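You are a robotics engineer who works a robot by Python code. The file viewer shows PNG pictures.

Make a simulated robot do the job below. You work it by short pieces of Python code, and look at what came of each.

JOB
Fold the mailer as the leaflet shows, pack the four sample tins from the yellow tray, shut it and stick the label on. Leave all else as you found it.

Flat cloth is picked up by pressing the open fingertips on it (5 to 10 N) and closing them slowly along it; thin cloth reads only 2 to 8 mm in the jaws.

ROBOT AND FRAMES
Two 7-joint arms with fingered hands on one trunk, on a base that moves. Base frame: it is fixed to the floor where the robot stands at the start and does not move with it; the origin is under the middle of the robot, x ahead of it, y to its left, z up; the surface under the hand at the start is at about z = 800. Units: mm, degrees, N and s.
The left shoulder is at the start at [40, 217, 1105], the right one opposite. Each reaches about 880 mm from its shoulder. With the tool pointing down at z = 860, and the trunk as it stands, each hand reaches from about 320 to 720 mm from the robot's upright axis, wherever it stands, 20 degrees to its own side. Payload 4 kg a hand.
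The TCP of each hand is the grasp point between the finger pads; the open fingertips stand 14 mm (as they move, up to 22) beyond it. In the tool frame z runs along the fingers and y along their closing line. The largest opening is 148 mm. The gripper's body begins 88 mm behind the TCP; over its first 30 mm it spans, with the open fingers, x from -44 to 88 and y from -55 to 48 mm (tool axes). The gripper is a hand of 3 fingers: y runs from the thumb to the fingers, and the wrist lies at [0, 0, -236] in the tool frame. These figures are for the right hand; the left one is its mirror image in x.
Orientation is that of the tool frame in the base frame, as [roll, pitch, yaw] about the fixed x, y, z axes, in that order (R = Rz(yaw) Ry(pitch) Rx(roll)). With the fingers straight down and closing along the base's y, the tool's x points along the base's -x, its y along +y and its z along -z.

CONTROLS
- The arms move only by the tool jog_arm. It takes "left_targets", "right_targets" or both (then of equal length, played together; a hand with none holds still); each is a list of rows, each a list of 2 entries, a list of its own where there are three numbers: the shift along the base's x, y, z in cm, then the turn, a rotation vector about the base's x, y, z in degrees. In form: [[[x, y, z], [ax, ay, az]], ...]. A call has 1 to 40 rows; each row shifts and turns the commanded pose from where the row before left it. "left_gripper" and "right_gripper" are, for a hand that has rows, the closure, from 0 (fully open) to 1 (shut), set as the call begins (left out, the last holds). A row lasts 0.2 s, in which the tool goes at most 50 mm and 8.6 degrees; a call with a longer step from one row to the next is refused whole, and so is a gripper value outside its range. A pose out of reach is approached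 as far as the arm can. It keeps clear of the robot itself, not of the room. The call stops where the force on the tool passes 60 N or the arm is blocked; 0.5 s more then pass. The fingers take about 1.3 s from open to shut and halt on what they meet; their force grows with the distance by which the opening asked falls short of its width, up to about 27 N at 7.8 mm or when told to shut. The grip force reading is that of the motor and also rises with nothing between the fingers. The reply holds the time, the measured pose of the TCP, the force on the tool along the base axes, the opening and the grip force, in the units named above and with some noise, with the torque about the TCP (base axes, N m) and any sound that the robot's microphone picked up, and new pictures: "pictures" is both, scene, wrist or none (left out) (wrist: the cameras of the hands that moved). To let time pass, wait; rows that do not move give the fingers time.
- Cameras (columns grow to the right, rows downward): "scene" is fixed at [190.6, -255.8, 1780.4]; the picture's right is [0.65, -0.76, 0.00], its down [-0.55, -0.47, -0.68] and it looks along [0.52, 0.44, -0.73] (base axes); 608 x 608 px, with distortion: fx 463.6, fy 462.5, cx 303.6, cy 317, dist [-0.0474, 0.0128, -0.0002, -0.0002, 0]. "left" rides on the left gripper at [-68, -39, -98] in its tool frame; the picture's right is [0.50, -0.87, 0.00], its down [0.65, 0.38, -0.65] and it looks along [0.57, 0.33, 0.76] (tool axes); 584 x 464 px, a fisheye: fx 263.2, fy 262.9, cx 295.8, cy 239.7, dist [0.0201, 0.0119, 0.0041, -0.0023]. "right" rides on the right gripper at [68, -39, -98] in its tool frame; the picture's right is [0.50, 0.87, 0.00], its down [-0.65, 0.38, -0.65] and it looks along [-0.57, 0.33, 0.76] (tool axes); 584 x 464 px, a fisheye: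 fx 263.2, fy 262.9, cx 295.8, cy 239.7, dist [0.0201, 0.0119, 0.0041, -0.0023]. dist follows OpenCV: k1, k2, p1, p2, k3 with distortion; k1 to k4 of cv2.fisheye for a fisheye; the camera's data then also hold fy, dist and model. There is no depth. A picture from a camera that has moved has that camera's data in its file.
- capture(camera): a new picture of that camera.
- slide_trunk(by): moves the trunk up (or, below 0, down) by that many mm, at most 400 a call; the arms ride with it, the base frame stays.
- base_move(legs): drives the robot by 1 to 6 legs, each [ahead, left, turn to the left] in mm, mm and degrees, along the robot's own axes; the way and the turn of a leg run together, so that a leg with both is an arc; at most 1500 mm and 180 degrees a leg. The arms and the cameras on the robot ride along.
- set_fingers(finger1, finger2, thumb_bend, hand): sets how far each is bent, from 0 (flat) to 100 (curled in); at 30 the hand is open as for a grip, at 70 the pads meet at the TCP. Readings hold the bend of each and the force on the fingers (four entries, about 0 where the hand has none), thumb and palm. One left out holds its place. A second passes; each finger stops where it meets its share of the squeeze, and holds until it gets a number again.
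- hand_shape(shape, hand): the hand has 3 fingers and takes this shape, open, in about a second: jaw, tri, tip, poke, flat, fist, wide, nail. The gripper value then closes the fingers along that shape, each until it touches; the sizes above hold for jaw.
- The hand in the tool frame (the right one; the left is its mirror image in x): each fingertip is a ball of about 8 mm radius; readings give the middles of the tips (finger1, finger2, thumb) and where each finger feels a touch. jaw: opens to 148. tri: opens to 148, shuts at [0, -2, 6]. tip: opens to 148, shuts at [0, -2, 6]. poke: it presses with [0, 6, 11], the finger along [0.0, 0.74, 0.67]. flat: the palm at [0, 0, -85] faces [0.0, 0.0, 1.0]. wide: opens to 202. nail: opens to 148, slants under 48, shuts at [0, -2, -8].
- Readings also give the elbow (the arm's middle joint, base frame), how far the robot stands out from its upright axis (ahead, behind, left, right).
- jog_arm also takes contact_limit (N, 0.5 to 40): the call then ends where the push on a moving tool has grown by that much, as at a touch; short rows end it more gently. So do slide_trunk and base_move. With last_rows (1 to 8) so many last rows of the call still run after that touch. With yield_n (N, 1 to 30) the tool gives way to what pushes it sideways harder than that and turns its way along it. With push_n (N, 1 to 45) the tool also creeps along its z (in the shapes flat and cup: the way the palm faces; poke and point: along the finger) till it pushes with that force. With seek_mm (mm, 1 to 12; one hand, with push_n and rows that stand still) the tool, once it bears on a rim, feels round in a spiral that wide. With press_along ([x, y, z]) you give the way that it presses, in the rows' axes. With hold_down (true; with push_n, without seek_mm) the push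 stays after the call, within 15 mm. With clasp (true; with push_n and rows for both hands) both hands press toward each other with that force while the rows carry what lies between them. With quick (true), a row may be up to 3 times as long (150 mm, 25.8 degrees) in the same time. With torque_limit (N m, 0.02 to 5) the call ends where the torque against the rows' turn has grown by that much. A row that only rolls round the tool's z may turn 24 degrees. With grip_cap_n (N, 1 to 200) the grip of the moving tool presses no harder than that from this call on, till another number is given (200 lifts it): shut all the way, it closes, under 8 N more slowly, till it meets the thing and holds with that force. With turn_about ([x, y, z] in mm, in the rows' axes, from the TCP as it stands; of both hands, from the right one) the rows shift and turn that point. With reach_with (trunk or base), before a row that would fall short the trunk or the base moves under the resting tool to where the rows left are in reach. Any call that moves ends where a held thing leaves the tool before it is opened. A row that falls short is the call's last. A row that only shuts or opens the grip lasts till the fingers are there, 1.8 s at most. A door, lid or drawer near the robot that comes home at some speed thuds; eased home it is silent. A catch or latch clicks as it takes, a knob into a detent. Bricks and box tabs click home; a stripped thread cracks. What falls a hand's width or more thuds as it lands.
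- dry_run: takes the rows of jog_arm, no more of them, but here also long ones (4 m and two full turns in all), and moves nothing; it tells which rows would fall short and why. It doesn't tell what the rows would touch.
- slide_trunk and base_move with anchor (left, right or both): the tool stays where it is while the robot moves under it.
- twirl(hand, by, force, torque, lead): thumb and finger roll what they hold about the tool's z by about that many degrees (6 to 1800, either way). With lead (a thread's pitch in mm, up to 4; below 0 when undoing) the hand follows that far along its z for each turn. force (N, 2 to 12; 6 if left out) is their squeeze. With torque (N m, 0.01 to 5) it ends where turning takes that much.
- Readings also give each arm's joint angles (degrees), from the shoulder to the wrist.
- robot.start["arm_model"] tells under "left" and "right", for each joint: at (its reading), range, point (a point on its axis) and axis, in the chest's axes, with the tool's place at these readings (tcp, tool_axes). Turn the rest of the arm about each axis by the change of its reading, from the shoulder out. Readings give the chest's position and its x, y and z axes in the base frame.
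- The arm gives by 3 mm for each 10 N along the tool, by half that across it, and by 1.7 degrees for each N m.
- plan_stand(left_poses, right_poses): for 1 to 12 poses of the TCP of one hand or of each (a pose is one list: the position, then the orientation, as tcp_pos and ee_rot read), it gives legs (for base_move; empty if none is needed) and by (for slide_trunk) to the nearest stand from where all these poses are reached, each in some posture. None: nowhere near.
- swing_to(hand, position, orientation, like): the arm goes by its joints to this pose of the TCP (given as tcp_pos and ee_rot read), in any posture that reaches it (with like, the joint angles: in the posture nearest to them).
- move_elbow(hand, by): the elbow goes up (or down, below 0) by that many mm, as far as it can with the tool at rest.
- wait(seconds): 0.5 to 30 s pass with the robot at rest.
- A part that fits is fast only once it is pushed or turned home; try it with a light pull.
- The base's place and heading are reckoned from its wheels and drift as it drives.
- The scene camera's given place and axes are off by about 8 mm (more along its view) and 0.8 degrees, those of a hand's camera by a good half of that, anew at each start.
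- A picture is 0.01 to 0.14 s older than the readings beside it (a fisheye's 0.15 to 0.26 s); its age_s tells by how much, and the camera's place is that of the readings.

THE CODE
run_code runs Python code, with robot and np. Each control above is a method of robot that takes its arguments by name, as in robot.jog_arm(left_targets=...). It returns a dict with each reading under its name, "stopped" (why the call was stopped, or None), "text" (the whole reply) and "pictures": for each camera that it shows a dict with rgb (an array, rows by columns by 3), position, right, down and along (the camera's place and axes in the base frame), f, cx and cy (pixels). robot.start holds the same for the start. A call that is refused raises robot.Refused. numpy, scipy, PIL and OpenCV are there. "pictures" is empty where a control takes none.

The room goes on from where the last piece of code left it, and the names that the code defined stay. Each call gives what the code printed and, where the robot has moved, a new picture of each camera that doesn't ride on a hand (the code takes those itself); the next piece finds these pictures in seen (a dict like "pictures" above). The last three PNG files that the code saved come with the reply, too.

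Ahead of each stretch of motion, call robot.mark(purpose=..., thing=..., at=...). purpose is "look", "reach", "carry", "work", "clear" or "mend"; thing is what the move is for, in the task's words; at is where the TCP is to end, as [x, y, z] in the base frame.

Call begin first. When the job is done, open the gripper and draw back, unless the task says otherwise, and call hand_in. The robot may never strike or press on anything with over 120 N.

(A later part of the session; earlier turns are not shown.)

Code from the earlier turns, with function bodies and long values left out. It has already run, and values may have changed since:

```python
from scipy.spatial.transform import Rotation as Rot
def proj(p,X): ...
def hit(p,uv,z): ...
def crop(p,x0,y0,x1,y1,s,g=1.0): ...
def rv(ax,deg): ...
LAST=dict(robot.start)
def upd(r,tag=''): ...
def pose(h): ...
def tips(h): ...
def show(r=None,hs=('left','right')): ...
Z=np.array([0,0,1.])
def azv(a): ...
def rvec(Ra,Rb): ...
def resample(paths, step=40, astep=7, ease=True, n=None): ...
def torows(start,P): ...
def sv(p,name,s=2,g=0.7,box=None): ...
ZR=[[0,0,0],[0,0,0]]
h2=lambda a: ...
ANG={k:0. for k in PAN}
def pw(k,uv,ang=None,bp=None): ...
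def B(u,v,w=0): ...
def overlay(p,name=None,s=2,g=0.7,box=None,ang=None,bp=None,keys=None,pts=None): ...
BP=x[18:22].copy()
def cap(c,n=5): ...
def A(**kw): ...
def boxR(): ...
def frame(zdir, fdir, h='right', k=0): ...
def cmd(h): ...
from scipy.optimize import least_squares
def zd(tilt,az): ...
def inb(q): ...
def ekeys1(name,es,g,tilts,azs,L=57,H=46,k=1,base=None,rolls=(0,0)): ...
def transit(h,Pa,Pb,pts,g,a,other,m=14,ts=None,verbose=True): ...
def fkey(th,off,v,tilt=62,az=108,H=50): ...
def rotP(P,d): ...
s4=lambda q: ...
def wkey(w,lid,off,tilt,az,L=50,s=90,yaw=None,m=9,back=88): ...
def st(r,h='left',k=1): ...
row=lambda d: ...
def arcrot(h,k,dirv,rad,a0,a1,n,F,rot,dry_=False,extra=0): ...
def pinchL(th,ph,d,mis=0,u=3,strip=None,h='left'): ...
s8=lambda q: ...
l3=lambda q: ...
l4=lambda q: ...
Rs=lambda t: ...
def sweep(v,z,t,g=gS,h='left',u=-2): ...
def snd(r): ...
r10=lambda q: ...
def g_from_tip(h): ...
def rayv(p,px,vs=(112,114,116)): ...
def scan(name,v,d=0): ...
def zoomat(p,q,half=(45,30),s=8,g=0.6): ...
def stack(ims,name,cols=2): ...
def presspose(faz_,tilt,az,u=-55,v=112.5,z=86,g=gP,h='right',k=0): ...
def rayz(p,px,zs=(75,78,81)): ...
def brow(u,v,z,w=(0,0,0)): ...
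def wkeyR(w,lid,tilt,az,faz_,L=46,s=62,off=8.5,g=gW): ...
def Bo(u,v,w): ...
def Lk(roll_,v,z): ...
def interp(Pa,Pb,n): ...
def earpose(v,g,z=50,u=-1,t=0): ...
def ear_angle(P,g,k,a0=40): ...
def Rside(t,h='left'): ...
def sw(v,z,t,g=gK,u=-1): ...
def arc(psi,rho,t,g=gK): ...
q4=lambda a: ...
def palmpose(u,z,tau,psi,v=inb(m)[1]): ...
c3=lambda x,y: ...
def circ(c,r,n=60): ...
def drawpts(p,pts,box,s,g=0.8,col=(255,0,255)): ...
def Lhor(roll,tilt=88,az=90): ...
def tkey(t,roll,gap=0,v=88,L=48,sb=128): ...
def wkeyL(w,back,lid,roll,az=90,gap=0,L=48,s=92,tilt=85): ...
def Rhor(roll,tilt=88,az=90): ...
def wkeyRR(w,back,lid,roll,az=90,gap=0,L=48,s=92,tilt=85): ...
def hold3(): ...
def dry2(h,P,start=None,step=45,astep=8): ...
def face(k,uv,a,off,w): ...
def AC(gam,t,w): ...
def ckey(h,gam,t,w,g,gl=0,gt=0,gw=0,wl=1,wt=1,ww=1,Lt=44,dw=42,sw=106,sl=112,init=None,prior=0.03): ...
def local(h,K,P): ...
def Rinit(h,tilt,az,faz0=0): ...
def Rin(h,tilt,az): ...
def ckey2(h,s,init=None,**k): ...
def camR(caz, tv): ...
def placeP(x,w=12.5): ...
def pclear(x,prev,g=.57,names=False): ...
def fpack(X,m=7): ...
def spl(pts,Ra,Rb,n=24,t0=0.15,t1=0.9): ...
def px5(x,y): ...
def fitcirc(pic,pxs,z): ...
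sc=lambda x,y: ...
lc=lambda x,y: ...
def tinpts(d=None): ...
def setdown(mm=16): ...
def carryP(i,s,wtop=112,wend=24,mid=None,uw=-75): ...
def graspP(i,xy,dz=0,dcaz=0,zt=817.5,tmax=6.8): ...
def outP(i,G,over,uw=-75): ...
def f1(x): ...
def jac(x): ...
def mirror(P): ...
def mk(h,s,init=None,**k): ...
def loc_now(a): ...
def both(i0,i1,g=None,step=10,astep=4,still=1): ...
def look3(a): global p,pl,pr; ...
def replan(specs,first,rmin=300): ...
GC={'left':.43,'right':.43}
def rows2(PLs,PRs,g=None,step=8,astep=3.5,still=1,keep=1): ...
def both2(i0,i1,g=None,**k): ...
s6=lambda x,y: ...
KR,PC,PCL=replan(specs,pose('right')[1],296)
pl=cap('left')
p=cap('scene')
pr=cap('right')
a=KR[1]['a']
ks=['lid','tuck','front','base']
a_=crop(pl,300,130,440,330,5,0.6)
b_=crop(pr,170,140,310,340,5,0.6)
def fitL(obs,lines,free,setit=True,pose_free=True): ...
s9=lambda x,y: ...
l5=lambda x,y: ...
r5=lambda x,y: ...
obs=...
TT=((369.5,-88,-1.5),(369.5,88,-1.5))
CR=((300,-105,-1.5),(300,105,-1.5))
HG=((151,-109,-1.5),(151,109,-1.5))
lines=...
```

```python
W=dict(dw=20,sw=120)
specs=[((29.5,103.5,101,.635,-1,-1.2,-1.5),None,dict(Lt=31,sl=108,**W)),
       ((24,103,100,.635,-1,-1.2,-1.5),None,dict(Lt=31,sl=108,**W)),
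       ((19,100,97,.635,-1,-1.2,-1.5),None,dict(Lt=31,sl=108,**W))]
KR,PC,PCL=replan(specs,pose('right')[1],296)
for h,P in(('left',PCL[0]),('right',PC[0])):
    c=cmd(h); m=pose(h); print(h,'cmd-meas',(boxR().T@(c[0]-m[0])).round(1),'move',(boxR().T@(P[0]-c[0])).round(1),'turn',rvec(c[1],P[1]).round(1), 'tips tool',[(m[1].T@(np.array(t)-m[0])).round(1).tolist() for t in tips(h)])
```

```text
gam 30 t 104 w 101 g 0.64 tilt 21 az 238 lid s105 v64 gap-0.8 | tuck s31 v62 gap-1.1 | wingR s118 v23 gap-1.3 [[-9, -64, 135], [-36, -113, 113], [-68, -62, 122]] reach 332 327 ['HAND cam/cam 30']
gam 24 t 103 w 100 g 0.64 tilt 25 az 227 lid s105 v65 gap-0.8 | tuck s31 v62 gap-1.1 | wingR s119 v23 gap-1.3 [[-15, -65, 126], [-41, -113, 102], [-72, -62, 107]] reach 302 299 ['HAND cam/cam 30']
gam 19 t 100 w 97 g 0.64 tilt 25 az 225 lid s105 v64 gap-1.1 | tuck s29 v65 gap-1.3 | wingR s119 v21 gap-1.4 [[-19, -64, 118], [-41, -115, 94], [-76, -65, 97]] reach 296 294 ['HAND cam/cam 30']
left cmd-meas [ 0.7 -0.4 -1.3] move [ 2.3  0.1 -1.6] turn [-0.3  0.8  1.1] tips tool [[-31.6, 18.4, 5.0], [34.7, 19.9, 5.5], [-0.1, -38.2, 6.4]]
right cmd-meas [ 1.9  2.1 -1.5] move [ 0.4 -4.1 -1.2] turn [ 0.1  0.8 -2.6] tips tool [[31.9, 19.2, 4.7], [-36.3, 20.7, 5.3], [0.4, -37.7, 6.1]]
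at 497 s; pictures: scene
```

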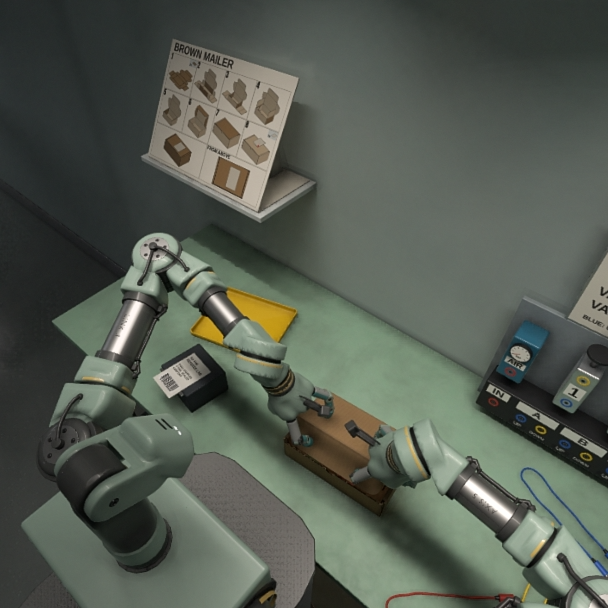

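```python
vb=boxR()[:,1]
a={}
for h,P,sg in(('left',PCL[0],-1),('right',PC[0],1)):
    m=pose(h); T=(P[0]+sg*1.2*vb+0.8*boxR()[:,0],P[1]); rows=torows(m,interp(m,T,3)[-3:]); a[h+'_targets']=rows+[ZR,ZR]; print(h,np.round(np.sum([x[0] for x in rows],0)*10,1))
r=upd(robot.jog_arm(**a,left_gripper=.63,right_gripper=.63),'close'); GC.update(left=.63,right=.63)
show(r); snd(r); loc_now(KR[0]['a'])
def lookT(a):
    global p,pl,pr
    pl=cap('left'); p=cap('scene'); pr=cap('right'); ks=['lid','tuck','front','base']
    sv(p,'s1.png',9,0.55,(275,405,400,525))
    a_=crop(pl,300,130,440,330,5,0.6); b_=crop(pr,170,140,310,340,5,0.6); stack([a_,b_],'s2.png')
    overlay(p,'s0.png',6,0.7,(270,365,450,545),keys=ks,ang=a)
lookT(KR[0]['a'])
```

```text
left [ 3.9 -1.3 -3. ]
right [ 3.2 -0.6 -2.7]
stopped: None | clock 498.7
left p [580.5, 40.8, 930.4] rot [177.4, 21.3, 122.9] F [-1.1, 4.0, 2.4] T [-0.07, -0.1, -0.08] w 58.0 gf 5.1 ff [4.2, 3.4, 0.0, 0.0, 3.0, 0.1]
   tips [[609.9, 25.4, 937.1], [581.0, 74.5, 913.4], [551.7, 18.7, 924.3]] q [106.7, 31.6, -99.8, 132.5, -119.8, 78.4, -64.9] bend [57.0, 54.0, 54.0]
right p [593.9, -116.6, 929.7] rot [177.4, -21.5, 65.6] F [-0.7, -2.7, 0.8] T [0.09, -0.07, 0.1] w 56.3 gf 4.9 ff [4.0, 3.0, 0.0, 0.0, 3.0, 0.0]
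   tips [[619.4, -97.9, 937.2], [599.7, -149.4, 912.9], [562.9, -100.5, 923.6]] q [96.9, 47.3, -88.7, 131.6, -117.1, 85.8, -94.2] bend [57.0, 55.0, 55.0]
   > left_mean force: [-1.71, 3.36, 2.49]
   > left_touch: [[-29.8, 12.1, 14.4], [27.2, 16.4, 6.8], [-1.7, -31.4, 9.2]]
   > right_mean force: [-0.52, -3.02, 2.36]
   > right_touch: [[29.7, 10.6, 13.0], [-25.9, 15.7, 5.5], [2.0, -29.5, 9.1]]
   > left joints allow a turn about the tool's z of: [120.0, -280.0]
   > right joints allow a turn about the tool's z of: [310.0, -80.0]
   > stops so far: 1
left lid s107 v62 gap-1.4 | tuck s30 v59 gap0.3 | wingL s117 v24 gap-1.4
right lid s107 v62 gap-1.2 | tuck s30 v60 gap-2.1 | wingR s115 v23 gap-2.6
at 499 s; pictures: scene, s1.png, s2.png, s0.png
```

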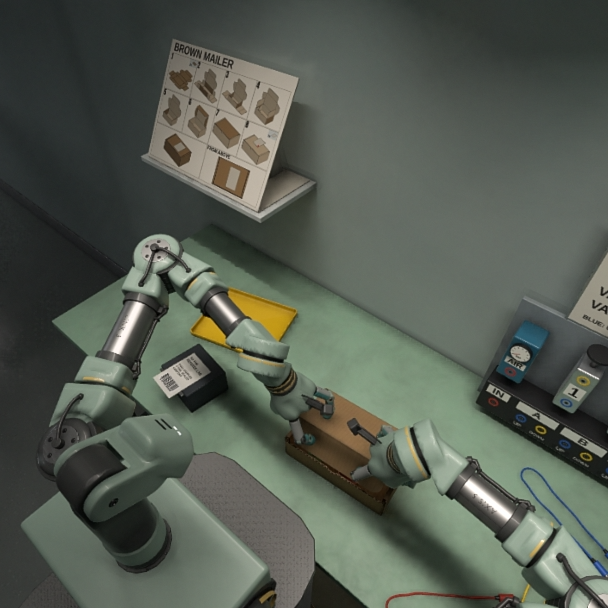

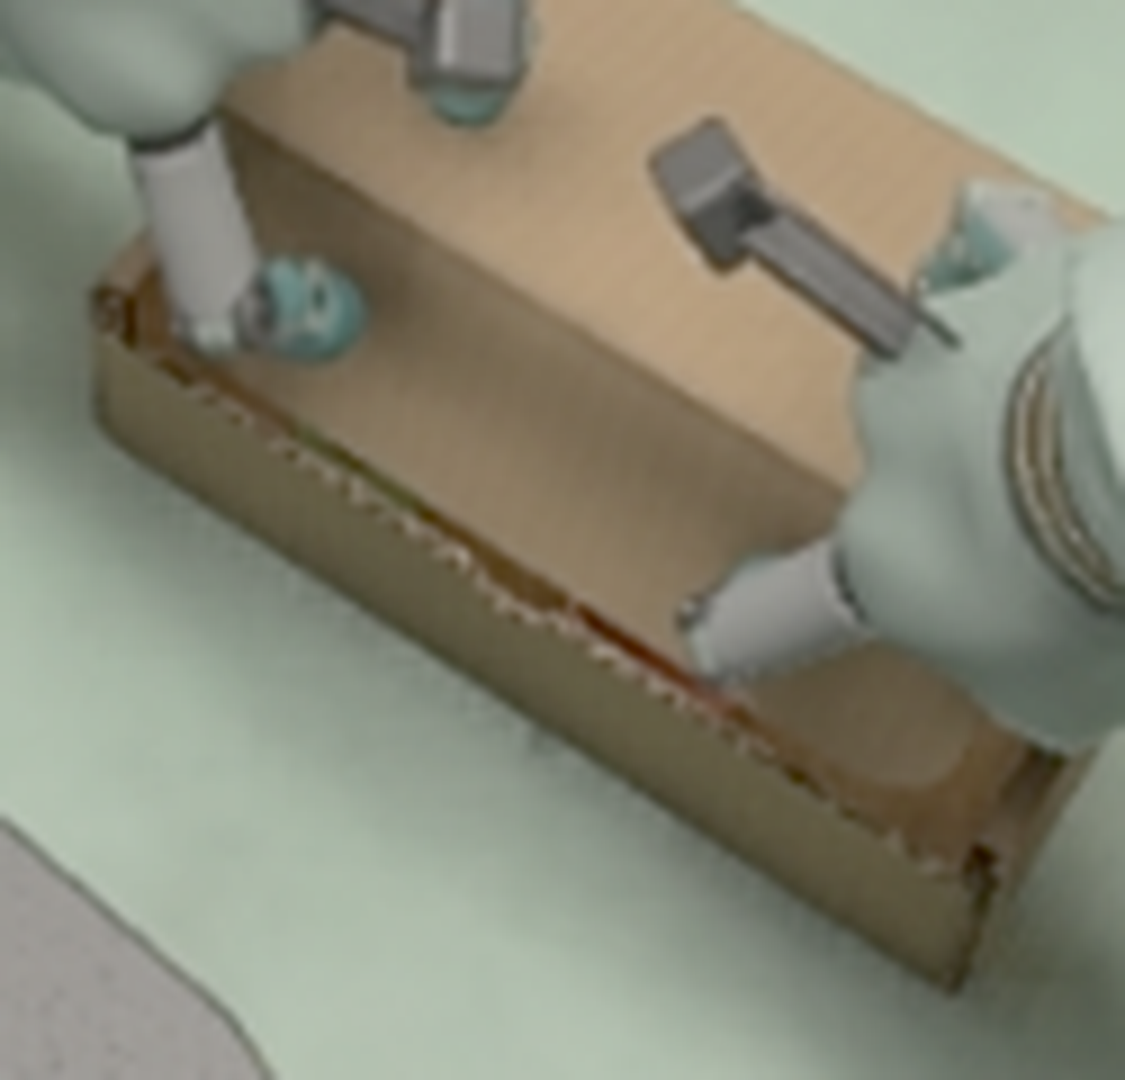

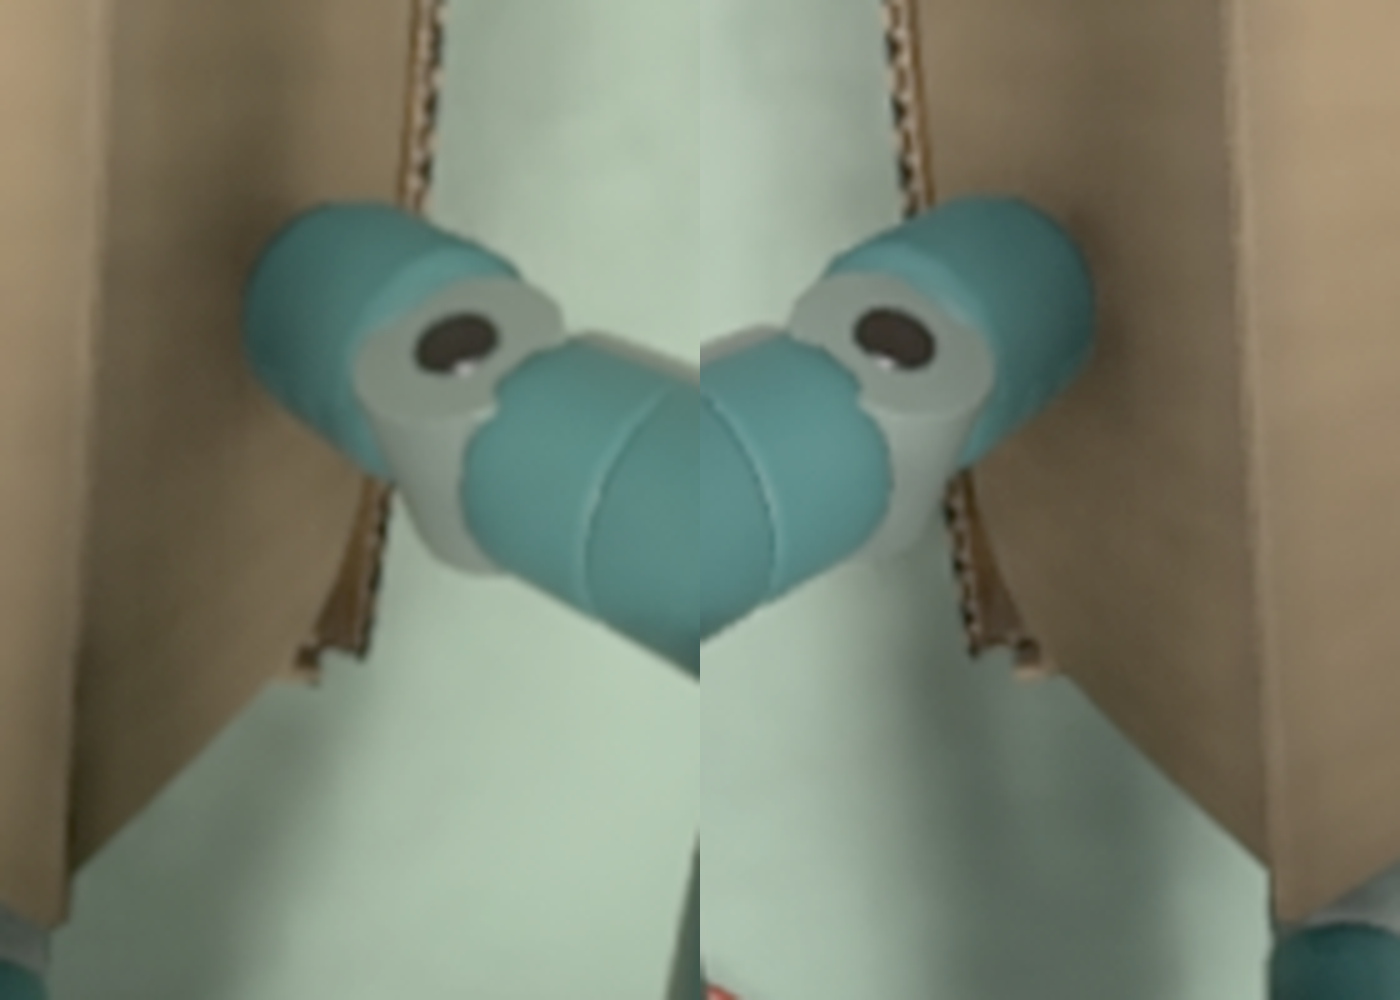

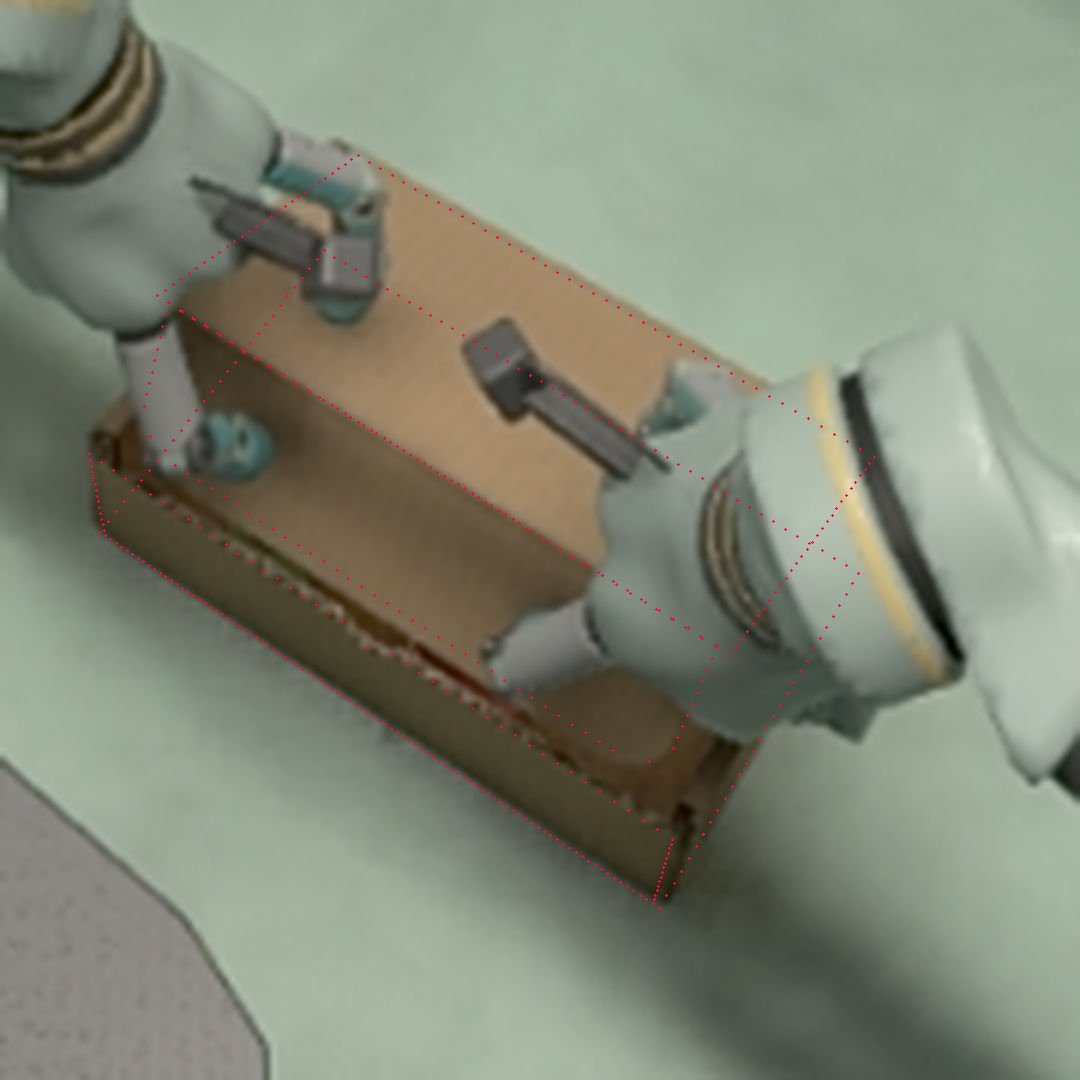

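```python
BP[:2]+=2.2*boxR()[:2,0]; ANG.update(lid=63.5,tuck=99.5,back=87.8,wingL=100,wingR=100)
loc_now(ANG)
H0=pw('lid',(151,0)); vb=boxR()[:,1]; ub=boxR()[:,0]
def swing(P,d,dr=None,bias=0):
    Q=rv(vb,-d); Qr=rv(vb,-(d if dr is None else dr))
    return (H0+Q@(P[0]-H0)+bias*ub,Qr@P[1])
print(inb(swing(cmd('left'),10)[0]),inb(cmd('left')[0]))
PA={h:[swing(cmd(h),5.5,None,1.5),swing(cmd(h),10,6.5,1.5)] for h in('left','right')}
a=rows2(PA['left'],PA['right'],None,step=4,astep=2,still=2)
t=robot.dry_run(**a)['text'].split('\n')[0]; print(t,len(a['left_targets']))
assert 'every row' in t
r=upd(robot.jog_arm(**a,contact_limit=9),'close'); show(r); snd(r)
a2=A(lid=73.5,tuck=98); loc_now(a2); lookT(a2)
```

```text
left lid s109 v62 gap-1.2 | tuck s30 v59 gap0.9 | wingL s120 v24 gap-1.9
right lid s109 v62 gap-1.0 | tuck s30 v60 gap-1.6 | wingR s118 v23 gap-3.1
[-47.89  80.76 106.  ] [-40.67  80.76 127.47]
every row is in reach 9
stopped: None | clock 501.0
left p [574.7, 41.7, 909.3] rot [171.1, 24.4, 120.7] F [-1.4, 3.0, 2.1] T [-0.09, -0.16, -0.05] w 57.8 gf 4.5 ff [5.2, 2.8, 0.0, 0.1, 2.3, 0.1]
   tips [[603.2, 26.3, 919.2], [575.4, 75.5, 893.0], [547.4, 20.2, 899.6]] q [105.2, 29.9, -103.5, 138.9, -134.6, 80.8, -55.6] bend [57.0, 54.0, 54.0]
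right p [587.9, -118.2, 908.7] rot [171.4, -24.4, 68.0] F [-0.3, -1.6, 1.5] T [0.08, -0.05, 0.01] w 55.6 gf 5.2 ff [3.4, 3.7, 0.1, 0.1, 2.4, 0.1]
   tips [[613.9, -99.0, 918.3], [595.6, -150.9, 892.4], [558.8, -101.9, 899.3]] q [94.0, 48.7, -90.8, 138.3, -128.8, 83.7, -87.6] bend [57.0, 54.0, 55.0]
   > left_mean force: [-1.67, 2.4, 2.71]
   > left_touch: [[-29.9, 11.1, 14.8], [27.9, 15.4, 6.7], [-2.2, -29.7, 7.9]]
   > right_mean force: [0.07, -1.87, 0.88]
   > right_touch: [[30.2, 12.0, 14.0], [-27.1, 15.4, 7.1], [1.8, -28.8, 9.2]]
   > left joints allow a turn about the tool's z of: [170.0, -270.0]
   > right joints allow a turn about the tool's z of: [300.0, -120.0]
   > stops so far: 1
left lid s107 v63 gap-1.5 | tuck s28 v61 gap-1.1 | wingL s121 v23 gap-0.5
right lid s105 v62 gap-1.9 | tuck s27 v61 gap-3.4 | wingR s118 v23 gap-2.0
at 501 s; pictures: scene, s1.png, s2.png, s0.png
```

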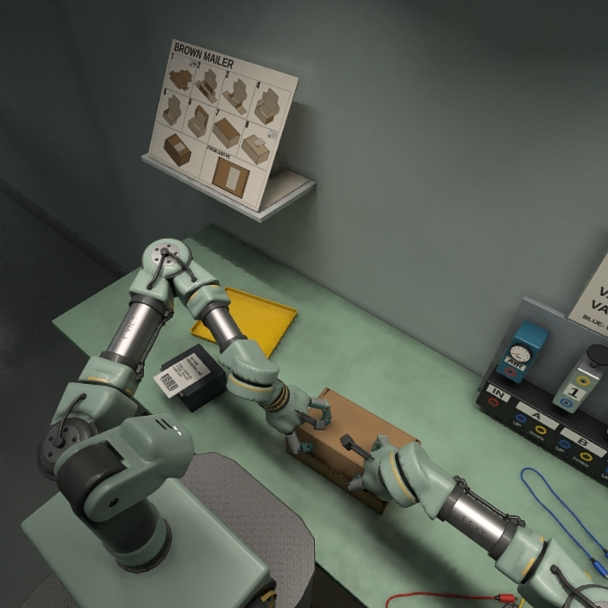

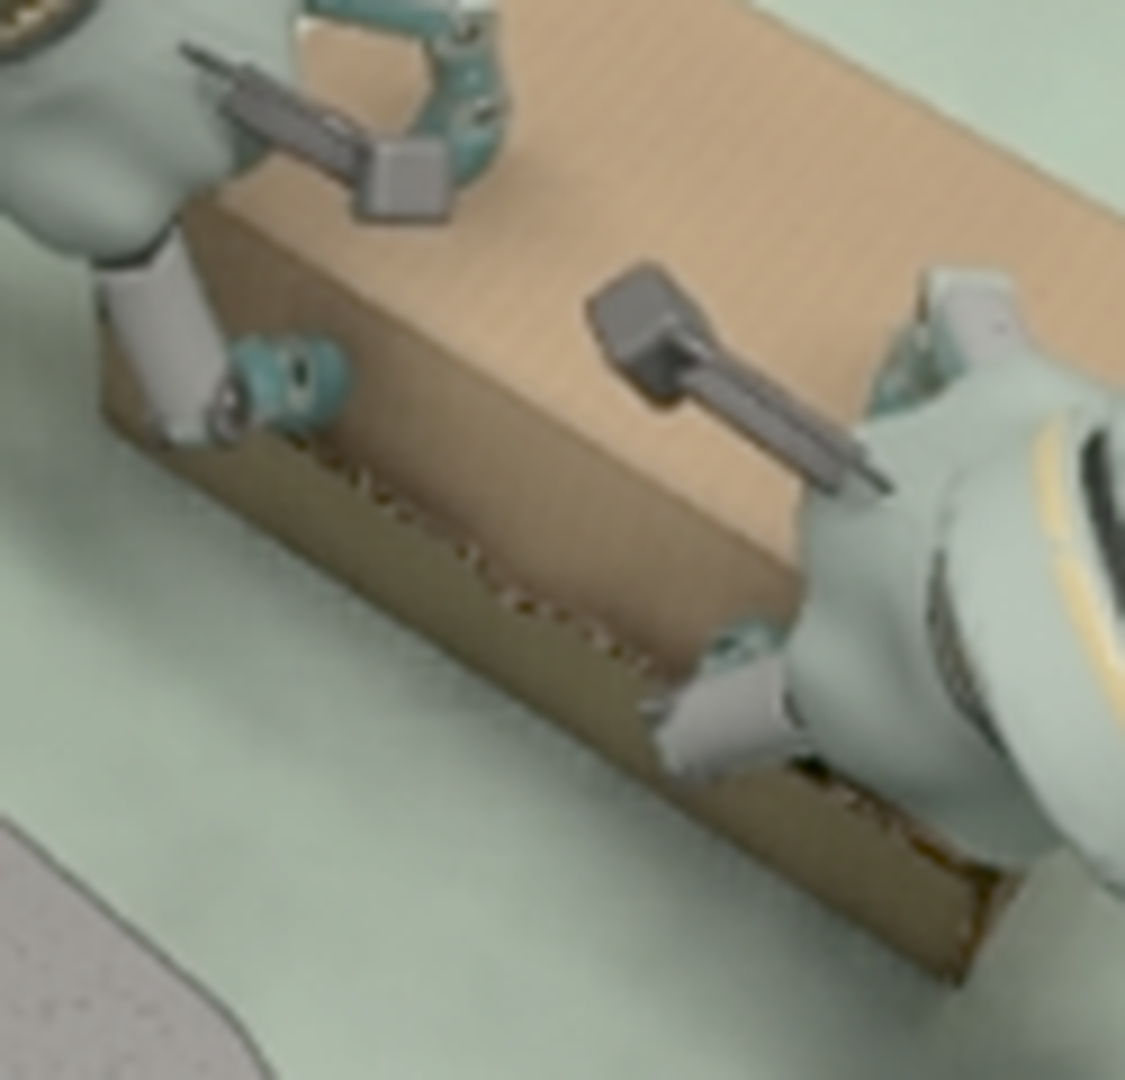

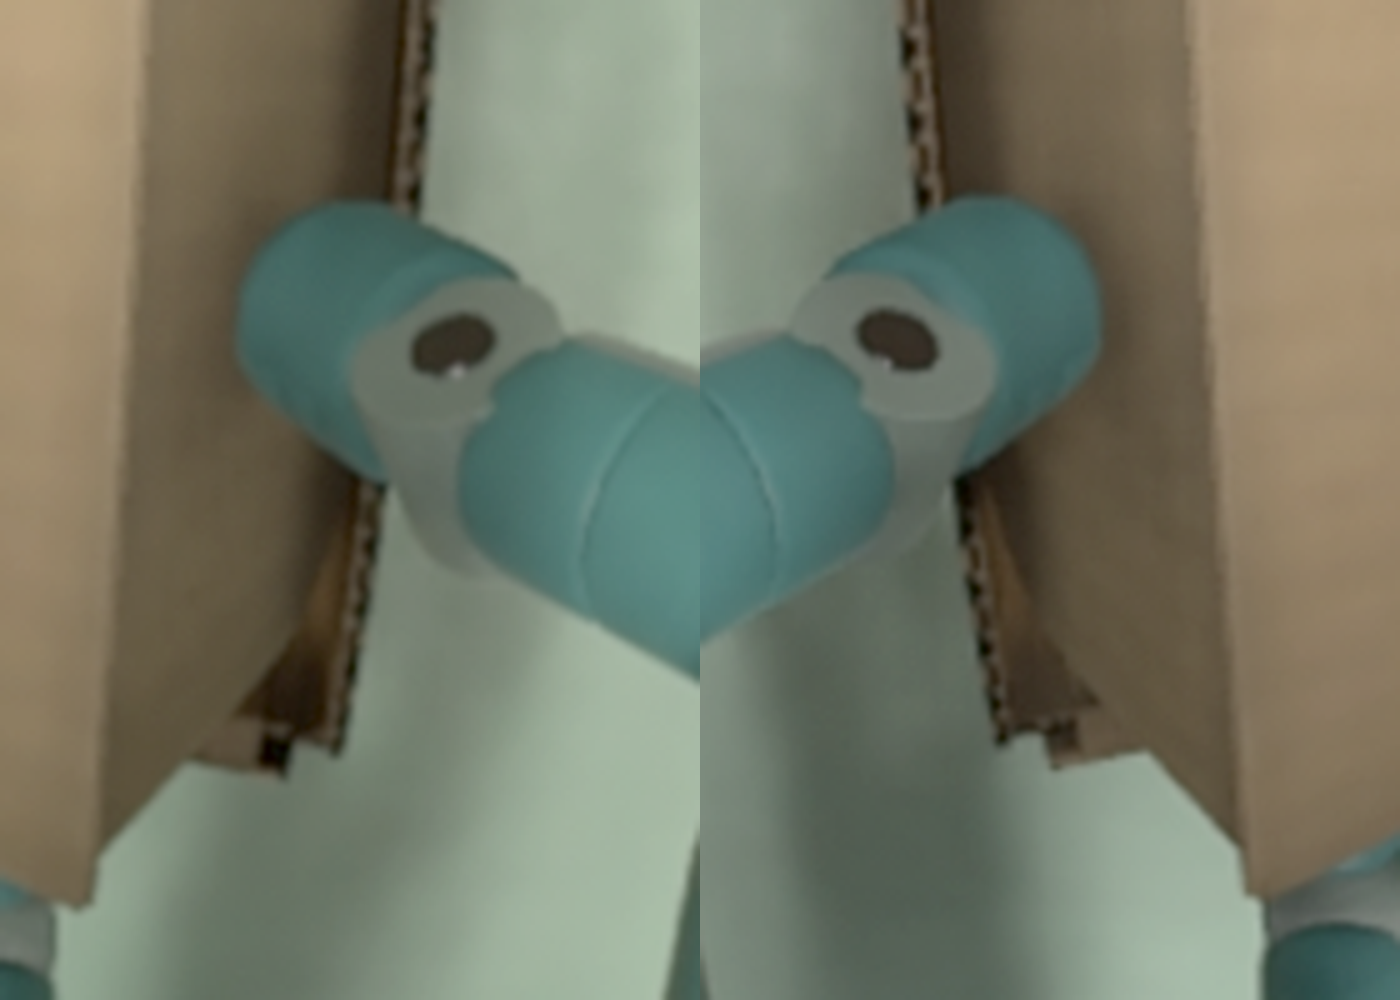

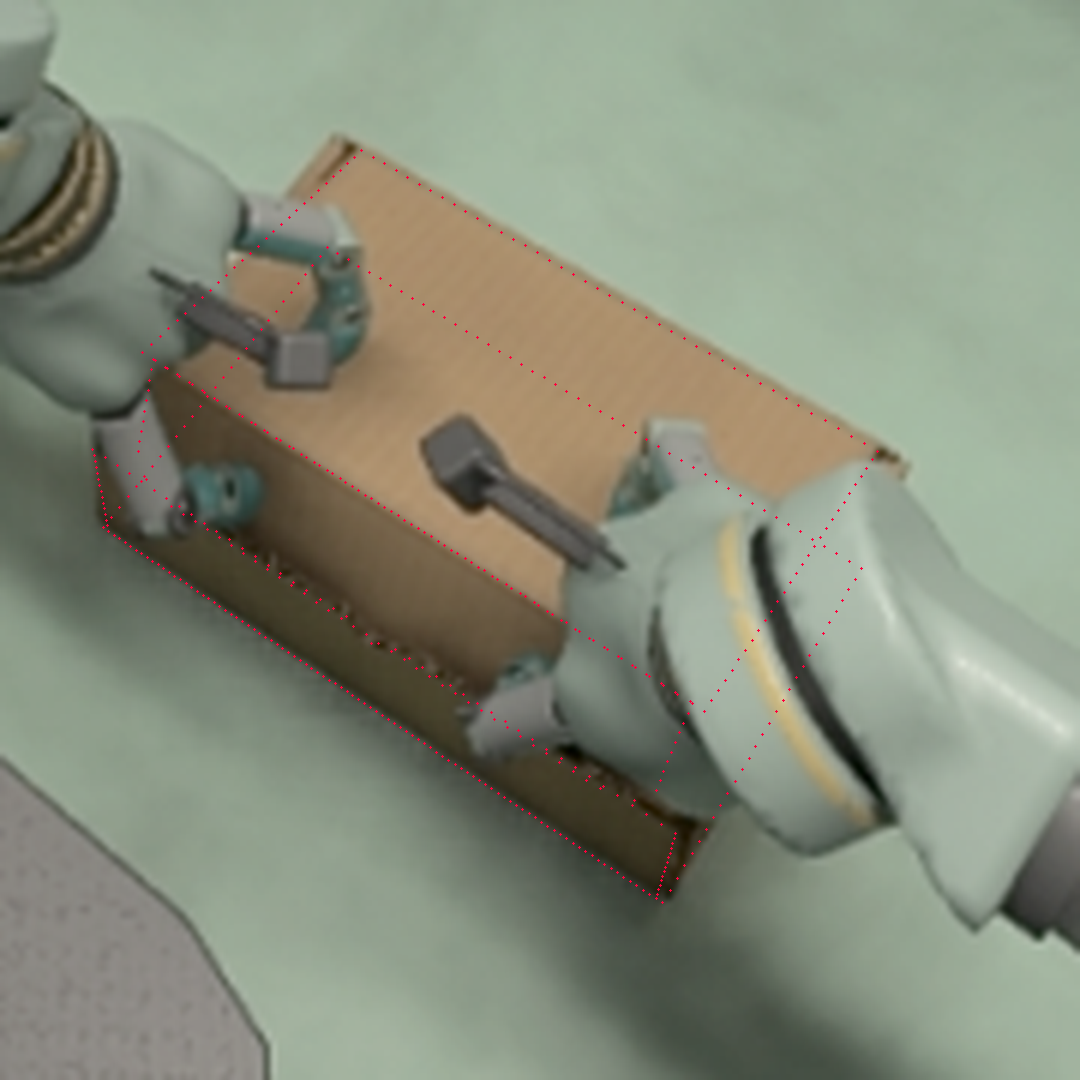

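```python
p=cap('scene',9)
sv(p,'s1.png',11,0.75,(145,335,245,425))
sv(p,'s2.png',10,0.75,(150,105,280,205))
sv(pl,'s0.png',5,0.8,(280,330,480,464))
```

```text
at 501 s; pictures: s1.png, s2.png, s0.png
```

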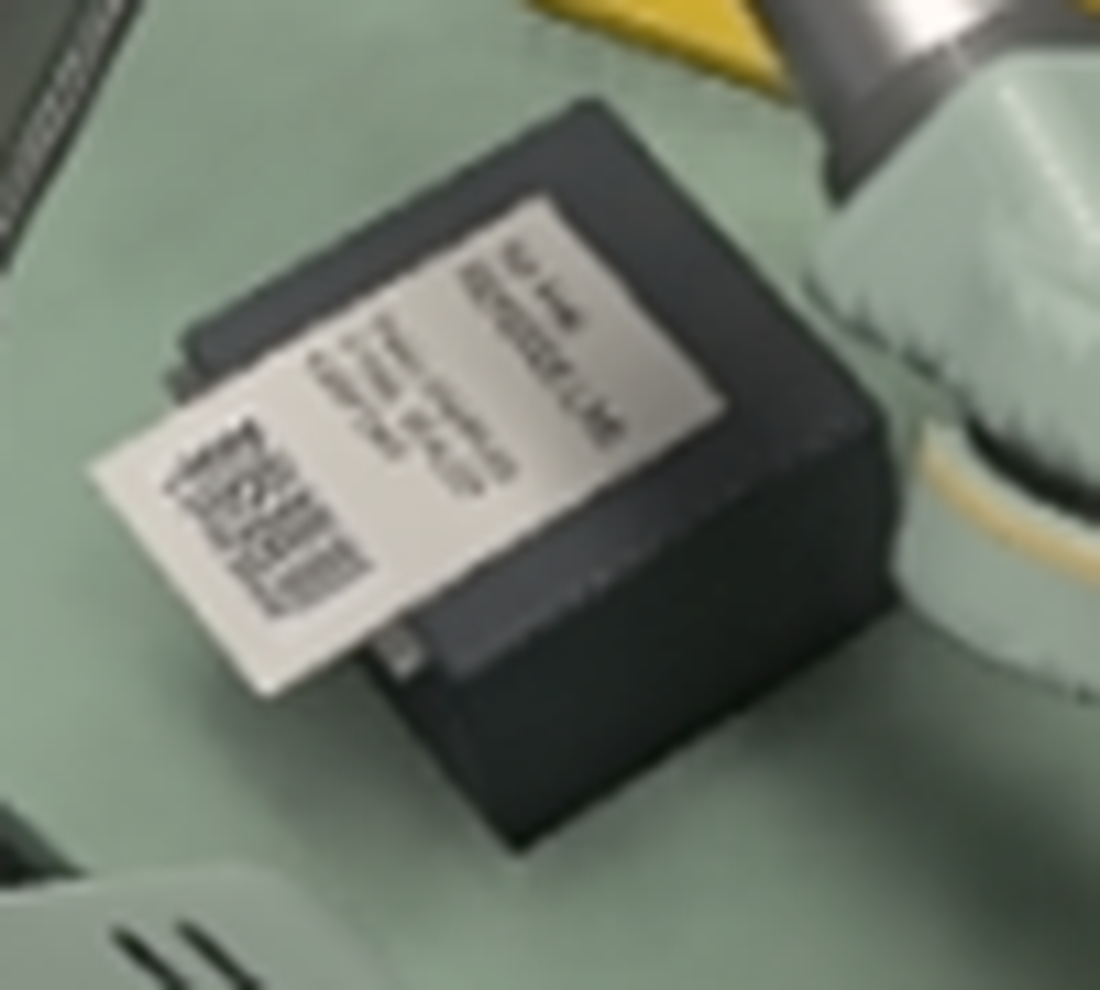

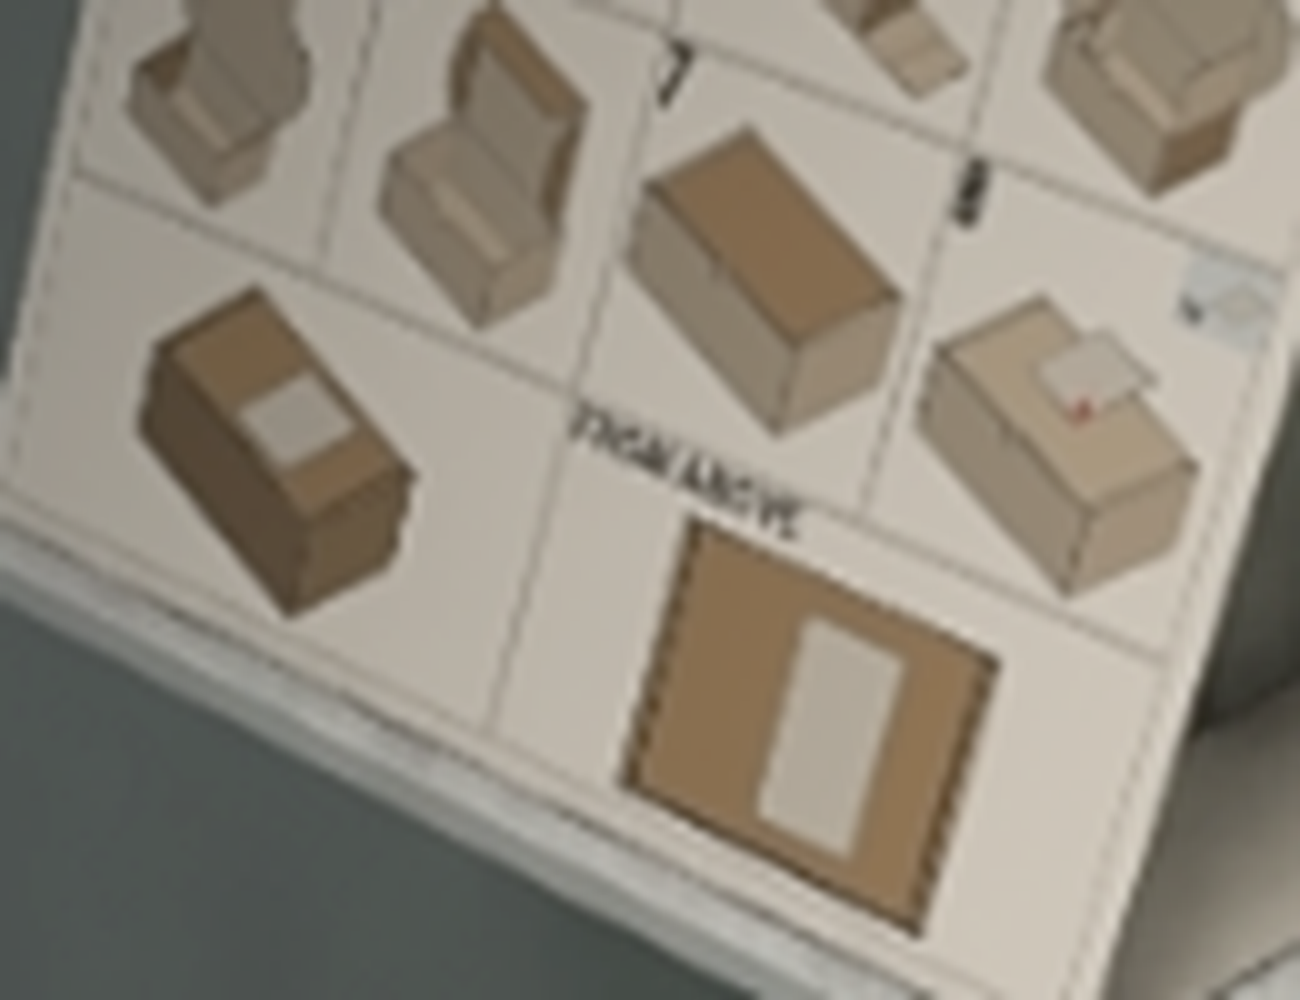

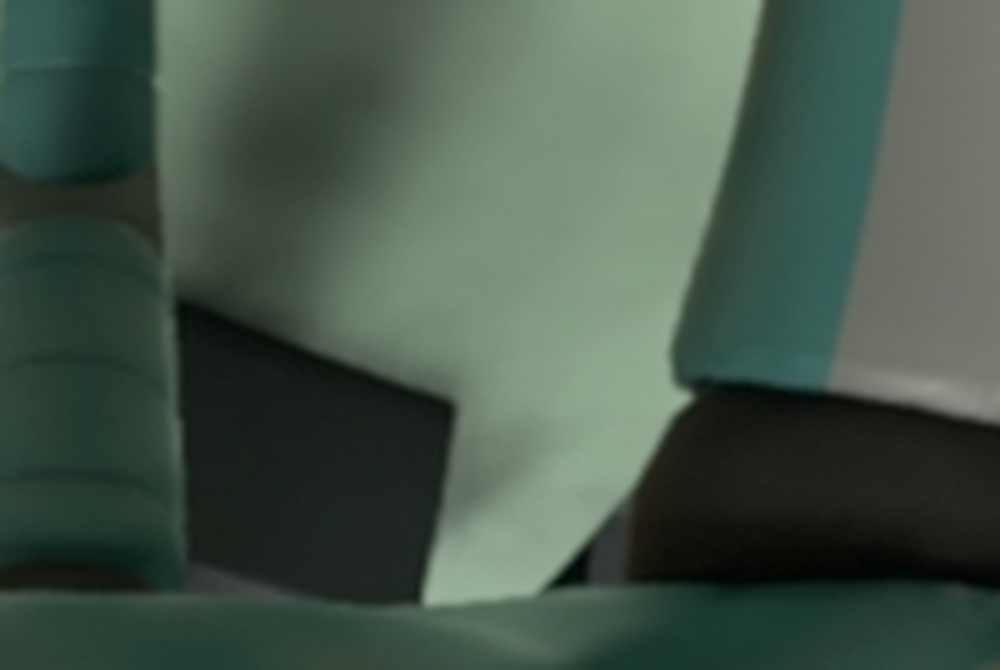

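```python
s11=lambda x,y:np.array([145+(x+.5)/11-.5,335+(y+.5)/11-.5])
LC=np.array([hit(p,s11(*q),872) for q in((88,468),(265,697),(728,405),(540,193))]); print(LC.round(1))
print('sides',[round(float(np.linalg.norm(LC[i]-LC[(i+1)%4])),1) for i in range(4)])
ax=(LC[2]+LC[3]-LC[0]-LC[1])/2; print('axis az',np.degrees(np.arctan2(ax[1],ax[0])),'centre',LC.mean(0).round(1))
print('disp top',[hit(p,s11(*q),870).round() for q in((185,335),(460,680),(885,420),(592,95))],'foot',[hit(p,s11(*q),800).round() for q in((515,855),(897,600))],'bar',[hit(p,s11(*q),868).round() for q in((168,385),(405,675))])
print(LAST['chest position'],[k for k in LAST if 'stand' in k or 'base' in k],{k:LAST[k] for k in LAST if 'stand' in k or 'base' in k})
```

```text
[[458.5 424.6 872. ]
 [445.9 349.7 872. ]
 [559.1 331.4 872. ]
 [571.9 407.4 872. ]]
sides [76.0, 114.7, 77.0, 114.7]
axis az -8.897167637954427 centre [508.8 378.3 872. ]
disp top [array([495., 439., 870.]), array([476., 323., 870.]), array([579., 304., 870.]), array([599., 422., 870.])] foot [array([475., 324., 800.]), array([576., 308., 800.])] bar [array([485., 432., 868.]), array([469., 334., 868.])]
[185.0, -0.1, 1106.0] ['stands out'] {'stands out': [456.0, 276.0, 441.0, 536.0]}
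at 501 s; pictures: none, as the robot has not moved
```

```python
LAZ=-8.9; LE=(LC[0]+LC[1])/2
def Rlab(az,pitch=0,k=2,h='left'):
    z=azv(az)*np.cos(np.radians(pitch))-Z*np.sin(np.radians(pitch)); return frame(z,Z,h,k)
s=pose('left')
for k in(2,0):
    Rk=Rlab(LAZ,0,k); tip=LE+azv(LAZ)*13-Z*2.7; pick=tip-6*Rk[:,2]; pre=pick-azv(LAZ)*45
    print('k',k,'turn',rvec(s[1],Rk).round(),np.linalg.norm(rvec(s[1],Rk)).round())
    P=spl([s[0],s[0]+[-10,20,50],[520,260,1000],[400,395,960],pre],s[1],Rk,n=24,t0=0.1,t1=0.85)+[(pick,Rk)]
    Q=resample({'left':[s]+P},45,8,False)['left']; print(len(Q))
    print(robot.dry_run(left_targets=torows(s,Q))['text'][:900])
```

```text
k 2 turn [-111.   -1.   80.] 137.0
22
left hand would fall short: row 2, 3, 4, 5, 6, 7, 8, 9, 10, 11, 12, 13, 14, 15, 16, 17, 18, 19, 20 (row 2: joint 4 at its end (1 is at the shoulder); short by 17.0 mm and 2.0 degrees; another posture of the arm reaches the last pose; with reach_with the robot looks for a place from which the rows are in reach)
left fingertips at the last pose, as now bent (base frame): [[470.0, 413.0, 852.0], [460.0, 352.0, 851.0], [465.0, 384.0, 903.0]]
k 0 turn [-17. -63.  20.] 68.0
14
left hand would fall short: row 2, 3, 4, 5, 6, 7, 8, 9, 10, 11, 12 (row 2: joint 4 at its end (1 is at the shoulder); short by 22.0 mm and 1.0 degrees; another posture of the arm reaches the last pose; with reach_with the robot looks for a place from which the rows are in reach)
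left fingertips at the last pose, as now bent (base frame): [[465.0, 384.0, 901.0], [470.0, 415.0, 847.0], [461.0, 355.0, 850.0]]
at 501 s; pictures: scene
```

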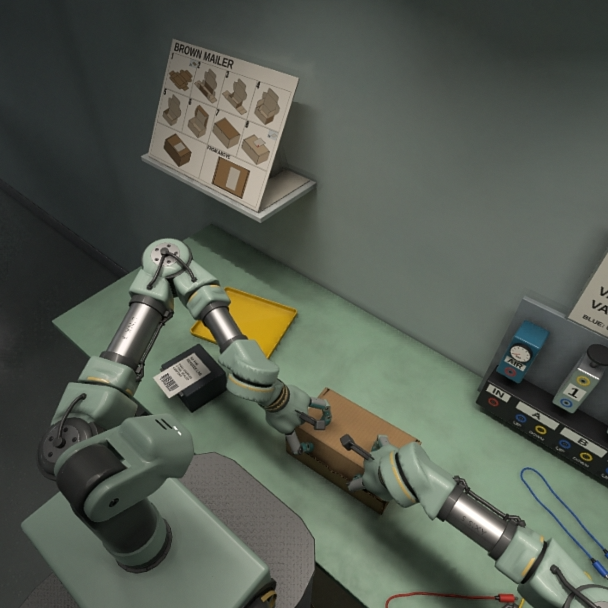

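```python
def dr(h,P,s=None):
    s=s or pose(h); Q=resample({h:[s]+P},45,8,False)[h]; k=int(np.ceil(len(Q)/40)); Q=Q[::-1][::k][::-1]
    return robot.dry_run(**{h+'_targets':torows(s,Q)})['text'].split('\n')[0][:330]
for back in(180,):
  D=np.array([back,0,0.])
  for k in(2,0):
    Rk=Rlab(LAZ,0,k); tip=LE+azv(LAZ)*13-Z*2.7+D; pick=tip-6*Rk[:,2]; pre=pick-azv(LAZ)*45
    Rw=rv(Z,25 if k==2 else 0)@camR(305,[0,18]); W0=(np.array([590,135,985.]),Rw)
    P0=spl([s[0],s[0]+[2,12,30],W0[0]],s[1],Rw,n=6,t0=0,t1=1)
    P1=spl([W0[0],[590,300,975],pre+[-10,0,60],pre],Rw,Rk,n=20,t0=0,t1=0.85)+[(pick,Rk)]
    Rp=Rlab(BP[2],15,k); pl_=B(-45,-20,105)+D-6*Rp[:,2]
    P2=spl([pick,pick+[-40,5,25],[600,200,940]+0*D,pl_+[-20,30,40],pl_],Rk,Rp,n=14)
    print(back,k,'out:',dr('left',P0)); print('  pick:',dr('left',P0+P1)); print('  place:',dr('left',P0+P1+P2))
```

```text
180 2 out: every row is in reach
  pick: left hand would fall short: row 14, 15, 16, 17, 18, 22, 23 (row 14: joint 4 at its end (1 is at the shoulder); short by 6.0 mm and 4.0 degrees; another posture of the arm reaches the last pose; with reach_with the robot looks for a place from which the rows are in reach)
  place: left hand would fall short: row 14, 15, 16, 17, 18, 22, 23, 25, 26, 27, 28, 29, 30, 31, 32, 33, 34, 35 (row 14: joint 4 at its end (1 is at the shoulder); short by 5.0 mm and 3.0 degrees; the last pose is in reach with the trunk moved by -150.0 mm; with reach_with the robot looks for a place from which the rows are in reach)
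180 0 out: every row is in reach
  pick: left hand would fall short: row 11, 12, 13, 14, 15, 16, 17, 18 (row 11: joint 4 at its end (1 is at the shoulder); short by 14.0 mm and 7.0 degrees; another posture of the arm reaches the last pose; with reach_with the robot looks for a place from which the rows are in reach)
  place: left hand would fall short: row 10, 11, 12, 13, 14, 15, 16, 17 (row 10: joint 4 at its end (1 is at the shoulder); short by 6.0 mm and 3.0 degrees; the last pose is in reach with the trunk moved by -150.0 mm; with reach_with the robot looks for a place from which the rows are in reach)
at 501 s; pictures: scene
```

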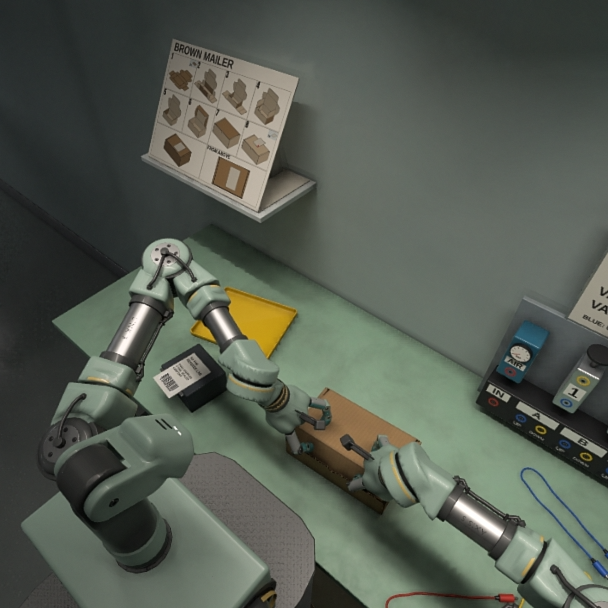

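```python
AM=robot.start['arm_model']
def fk(h,q,chest=None):
    m=AM[h]; chest=np.array(LAST['chest position'],float) if chest is None else chest
    R=np.eye(3); t=np.zeros(3); pts=[]
    for i in range(7):
        pnt=np.array(m['point'][i]); pts.append(R@pnt+t+chest)
        Q=Rot.from_rotvec(np.array(m['axis'][i])*np.radians(q[i]-m['at'][i])).as_matrix(); t=t+R@(pnt-Q@pnt); R=R@Q
    return R@np.array(m['tcp'])+t+chest, R@np.array(m['tool_axes']).T, np.array(pts)
qk=[k for k in LAST if 'joint' in k and 'left' in k]; print(qk)
qL=np.array(LAST[[k for k in qk if 'allow' not in k][0]],float); f_=fk('left',qL); print(f_[0].round(),pose('left')[0],rvec(f_[1],pose('left')[1]).round(1),f_[2].round())
def ik(h,P,q0,chest=None,w=0.02):
    lo,hi=np.array(AM[h]['range']).T
    def f(q):
        p_,R_,_=fk(h,q,chest); return np.r_[p_-P[0],3*rvec(R_,P[1]),w*(q-q0)]
    so=least_squares(f,np.clip(q0,lo+1,hi-1),bounds=(lo,hi),max_nfev=60); return so.x,np.linalg.norm(so.fun[:6])
def ikpath(h,Ps,q0,chest=None,every=1):
    q=np.array(q0,float)
    for i,P in enumerate(Ps):
        q,e=ik(h,P,q,chest)
        if i%every==0 or i==len(Ps)-1 or e>2: pts=fk(h,q,chest)[2]; print(i,q.round().astype(int),'err %.0f'%e,'elbow',pts[3].round().astype(int),'wrist',pts[5].round().astype(int))
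    return q
```

```text
['left_joint angles', "left joints allow a turn about the tool's z of"]
[573.  41. 914.] [574.7  41.7 909.3] [0.1 0.4 0.1] [[ 220.  146. 1107.]
 [ 220.  216. 1107.]
 [ 311.  271. 1132.]
 [ 541.  373. 1189.]
 [ 544.  281. 1170.]
 [ 491.  105. 1125.]
 [ 510.   90. 1076.]]
at 501 s; pictures: none, as the robot has not moved
```

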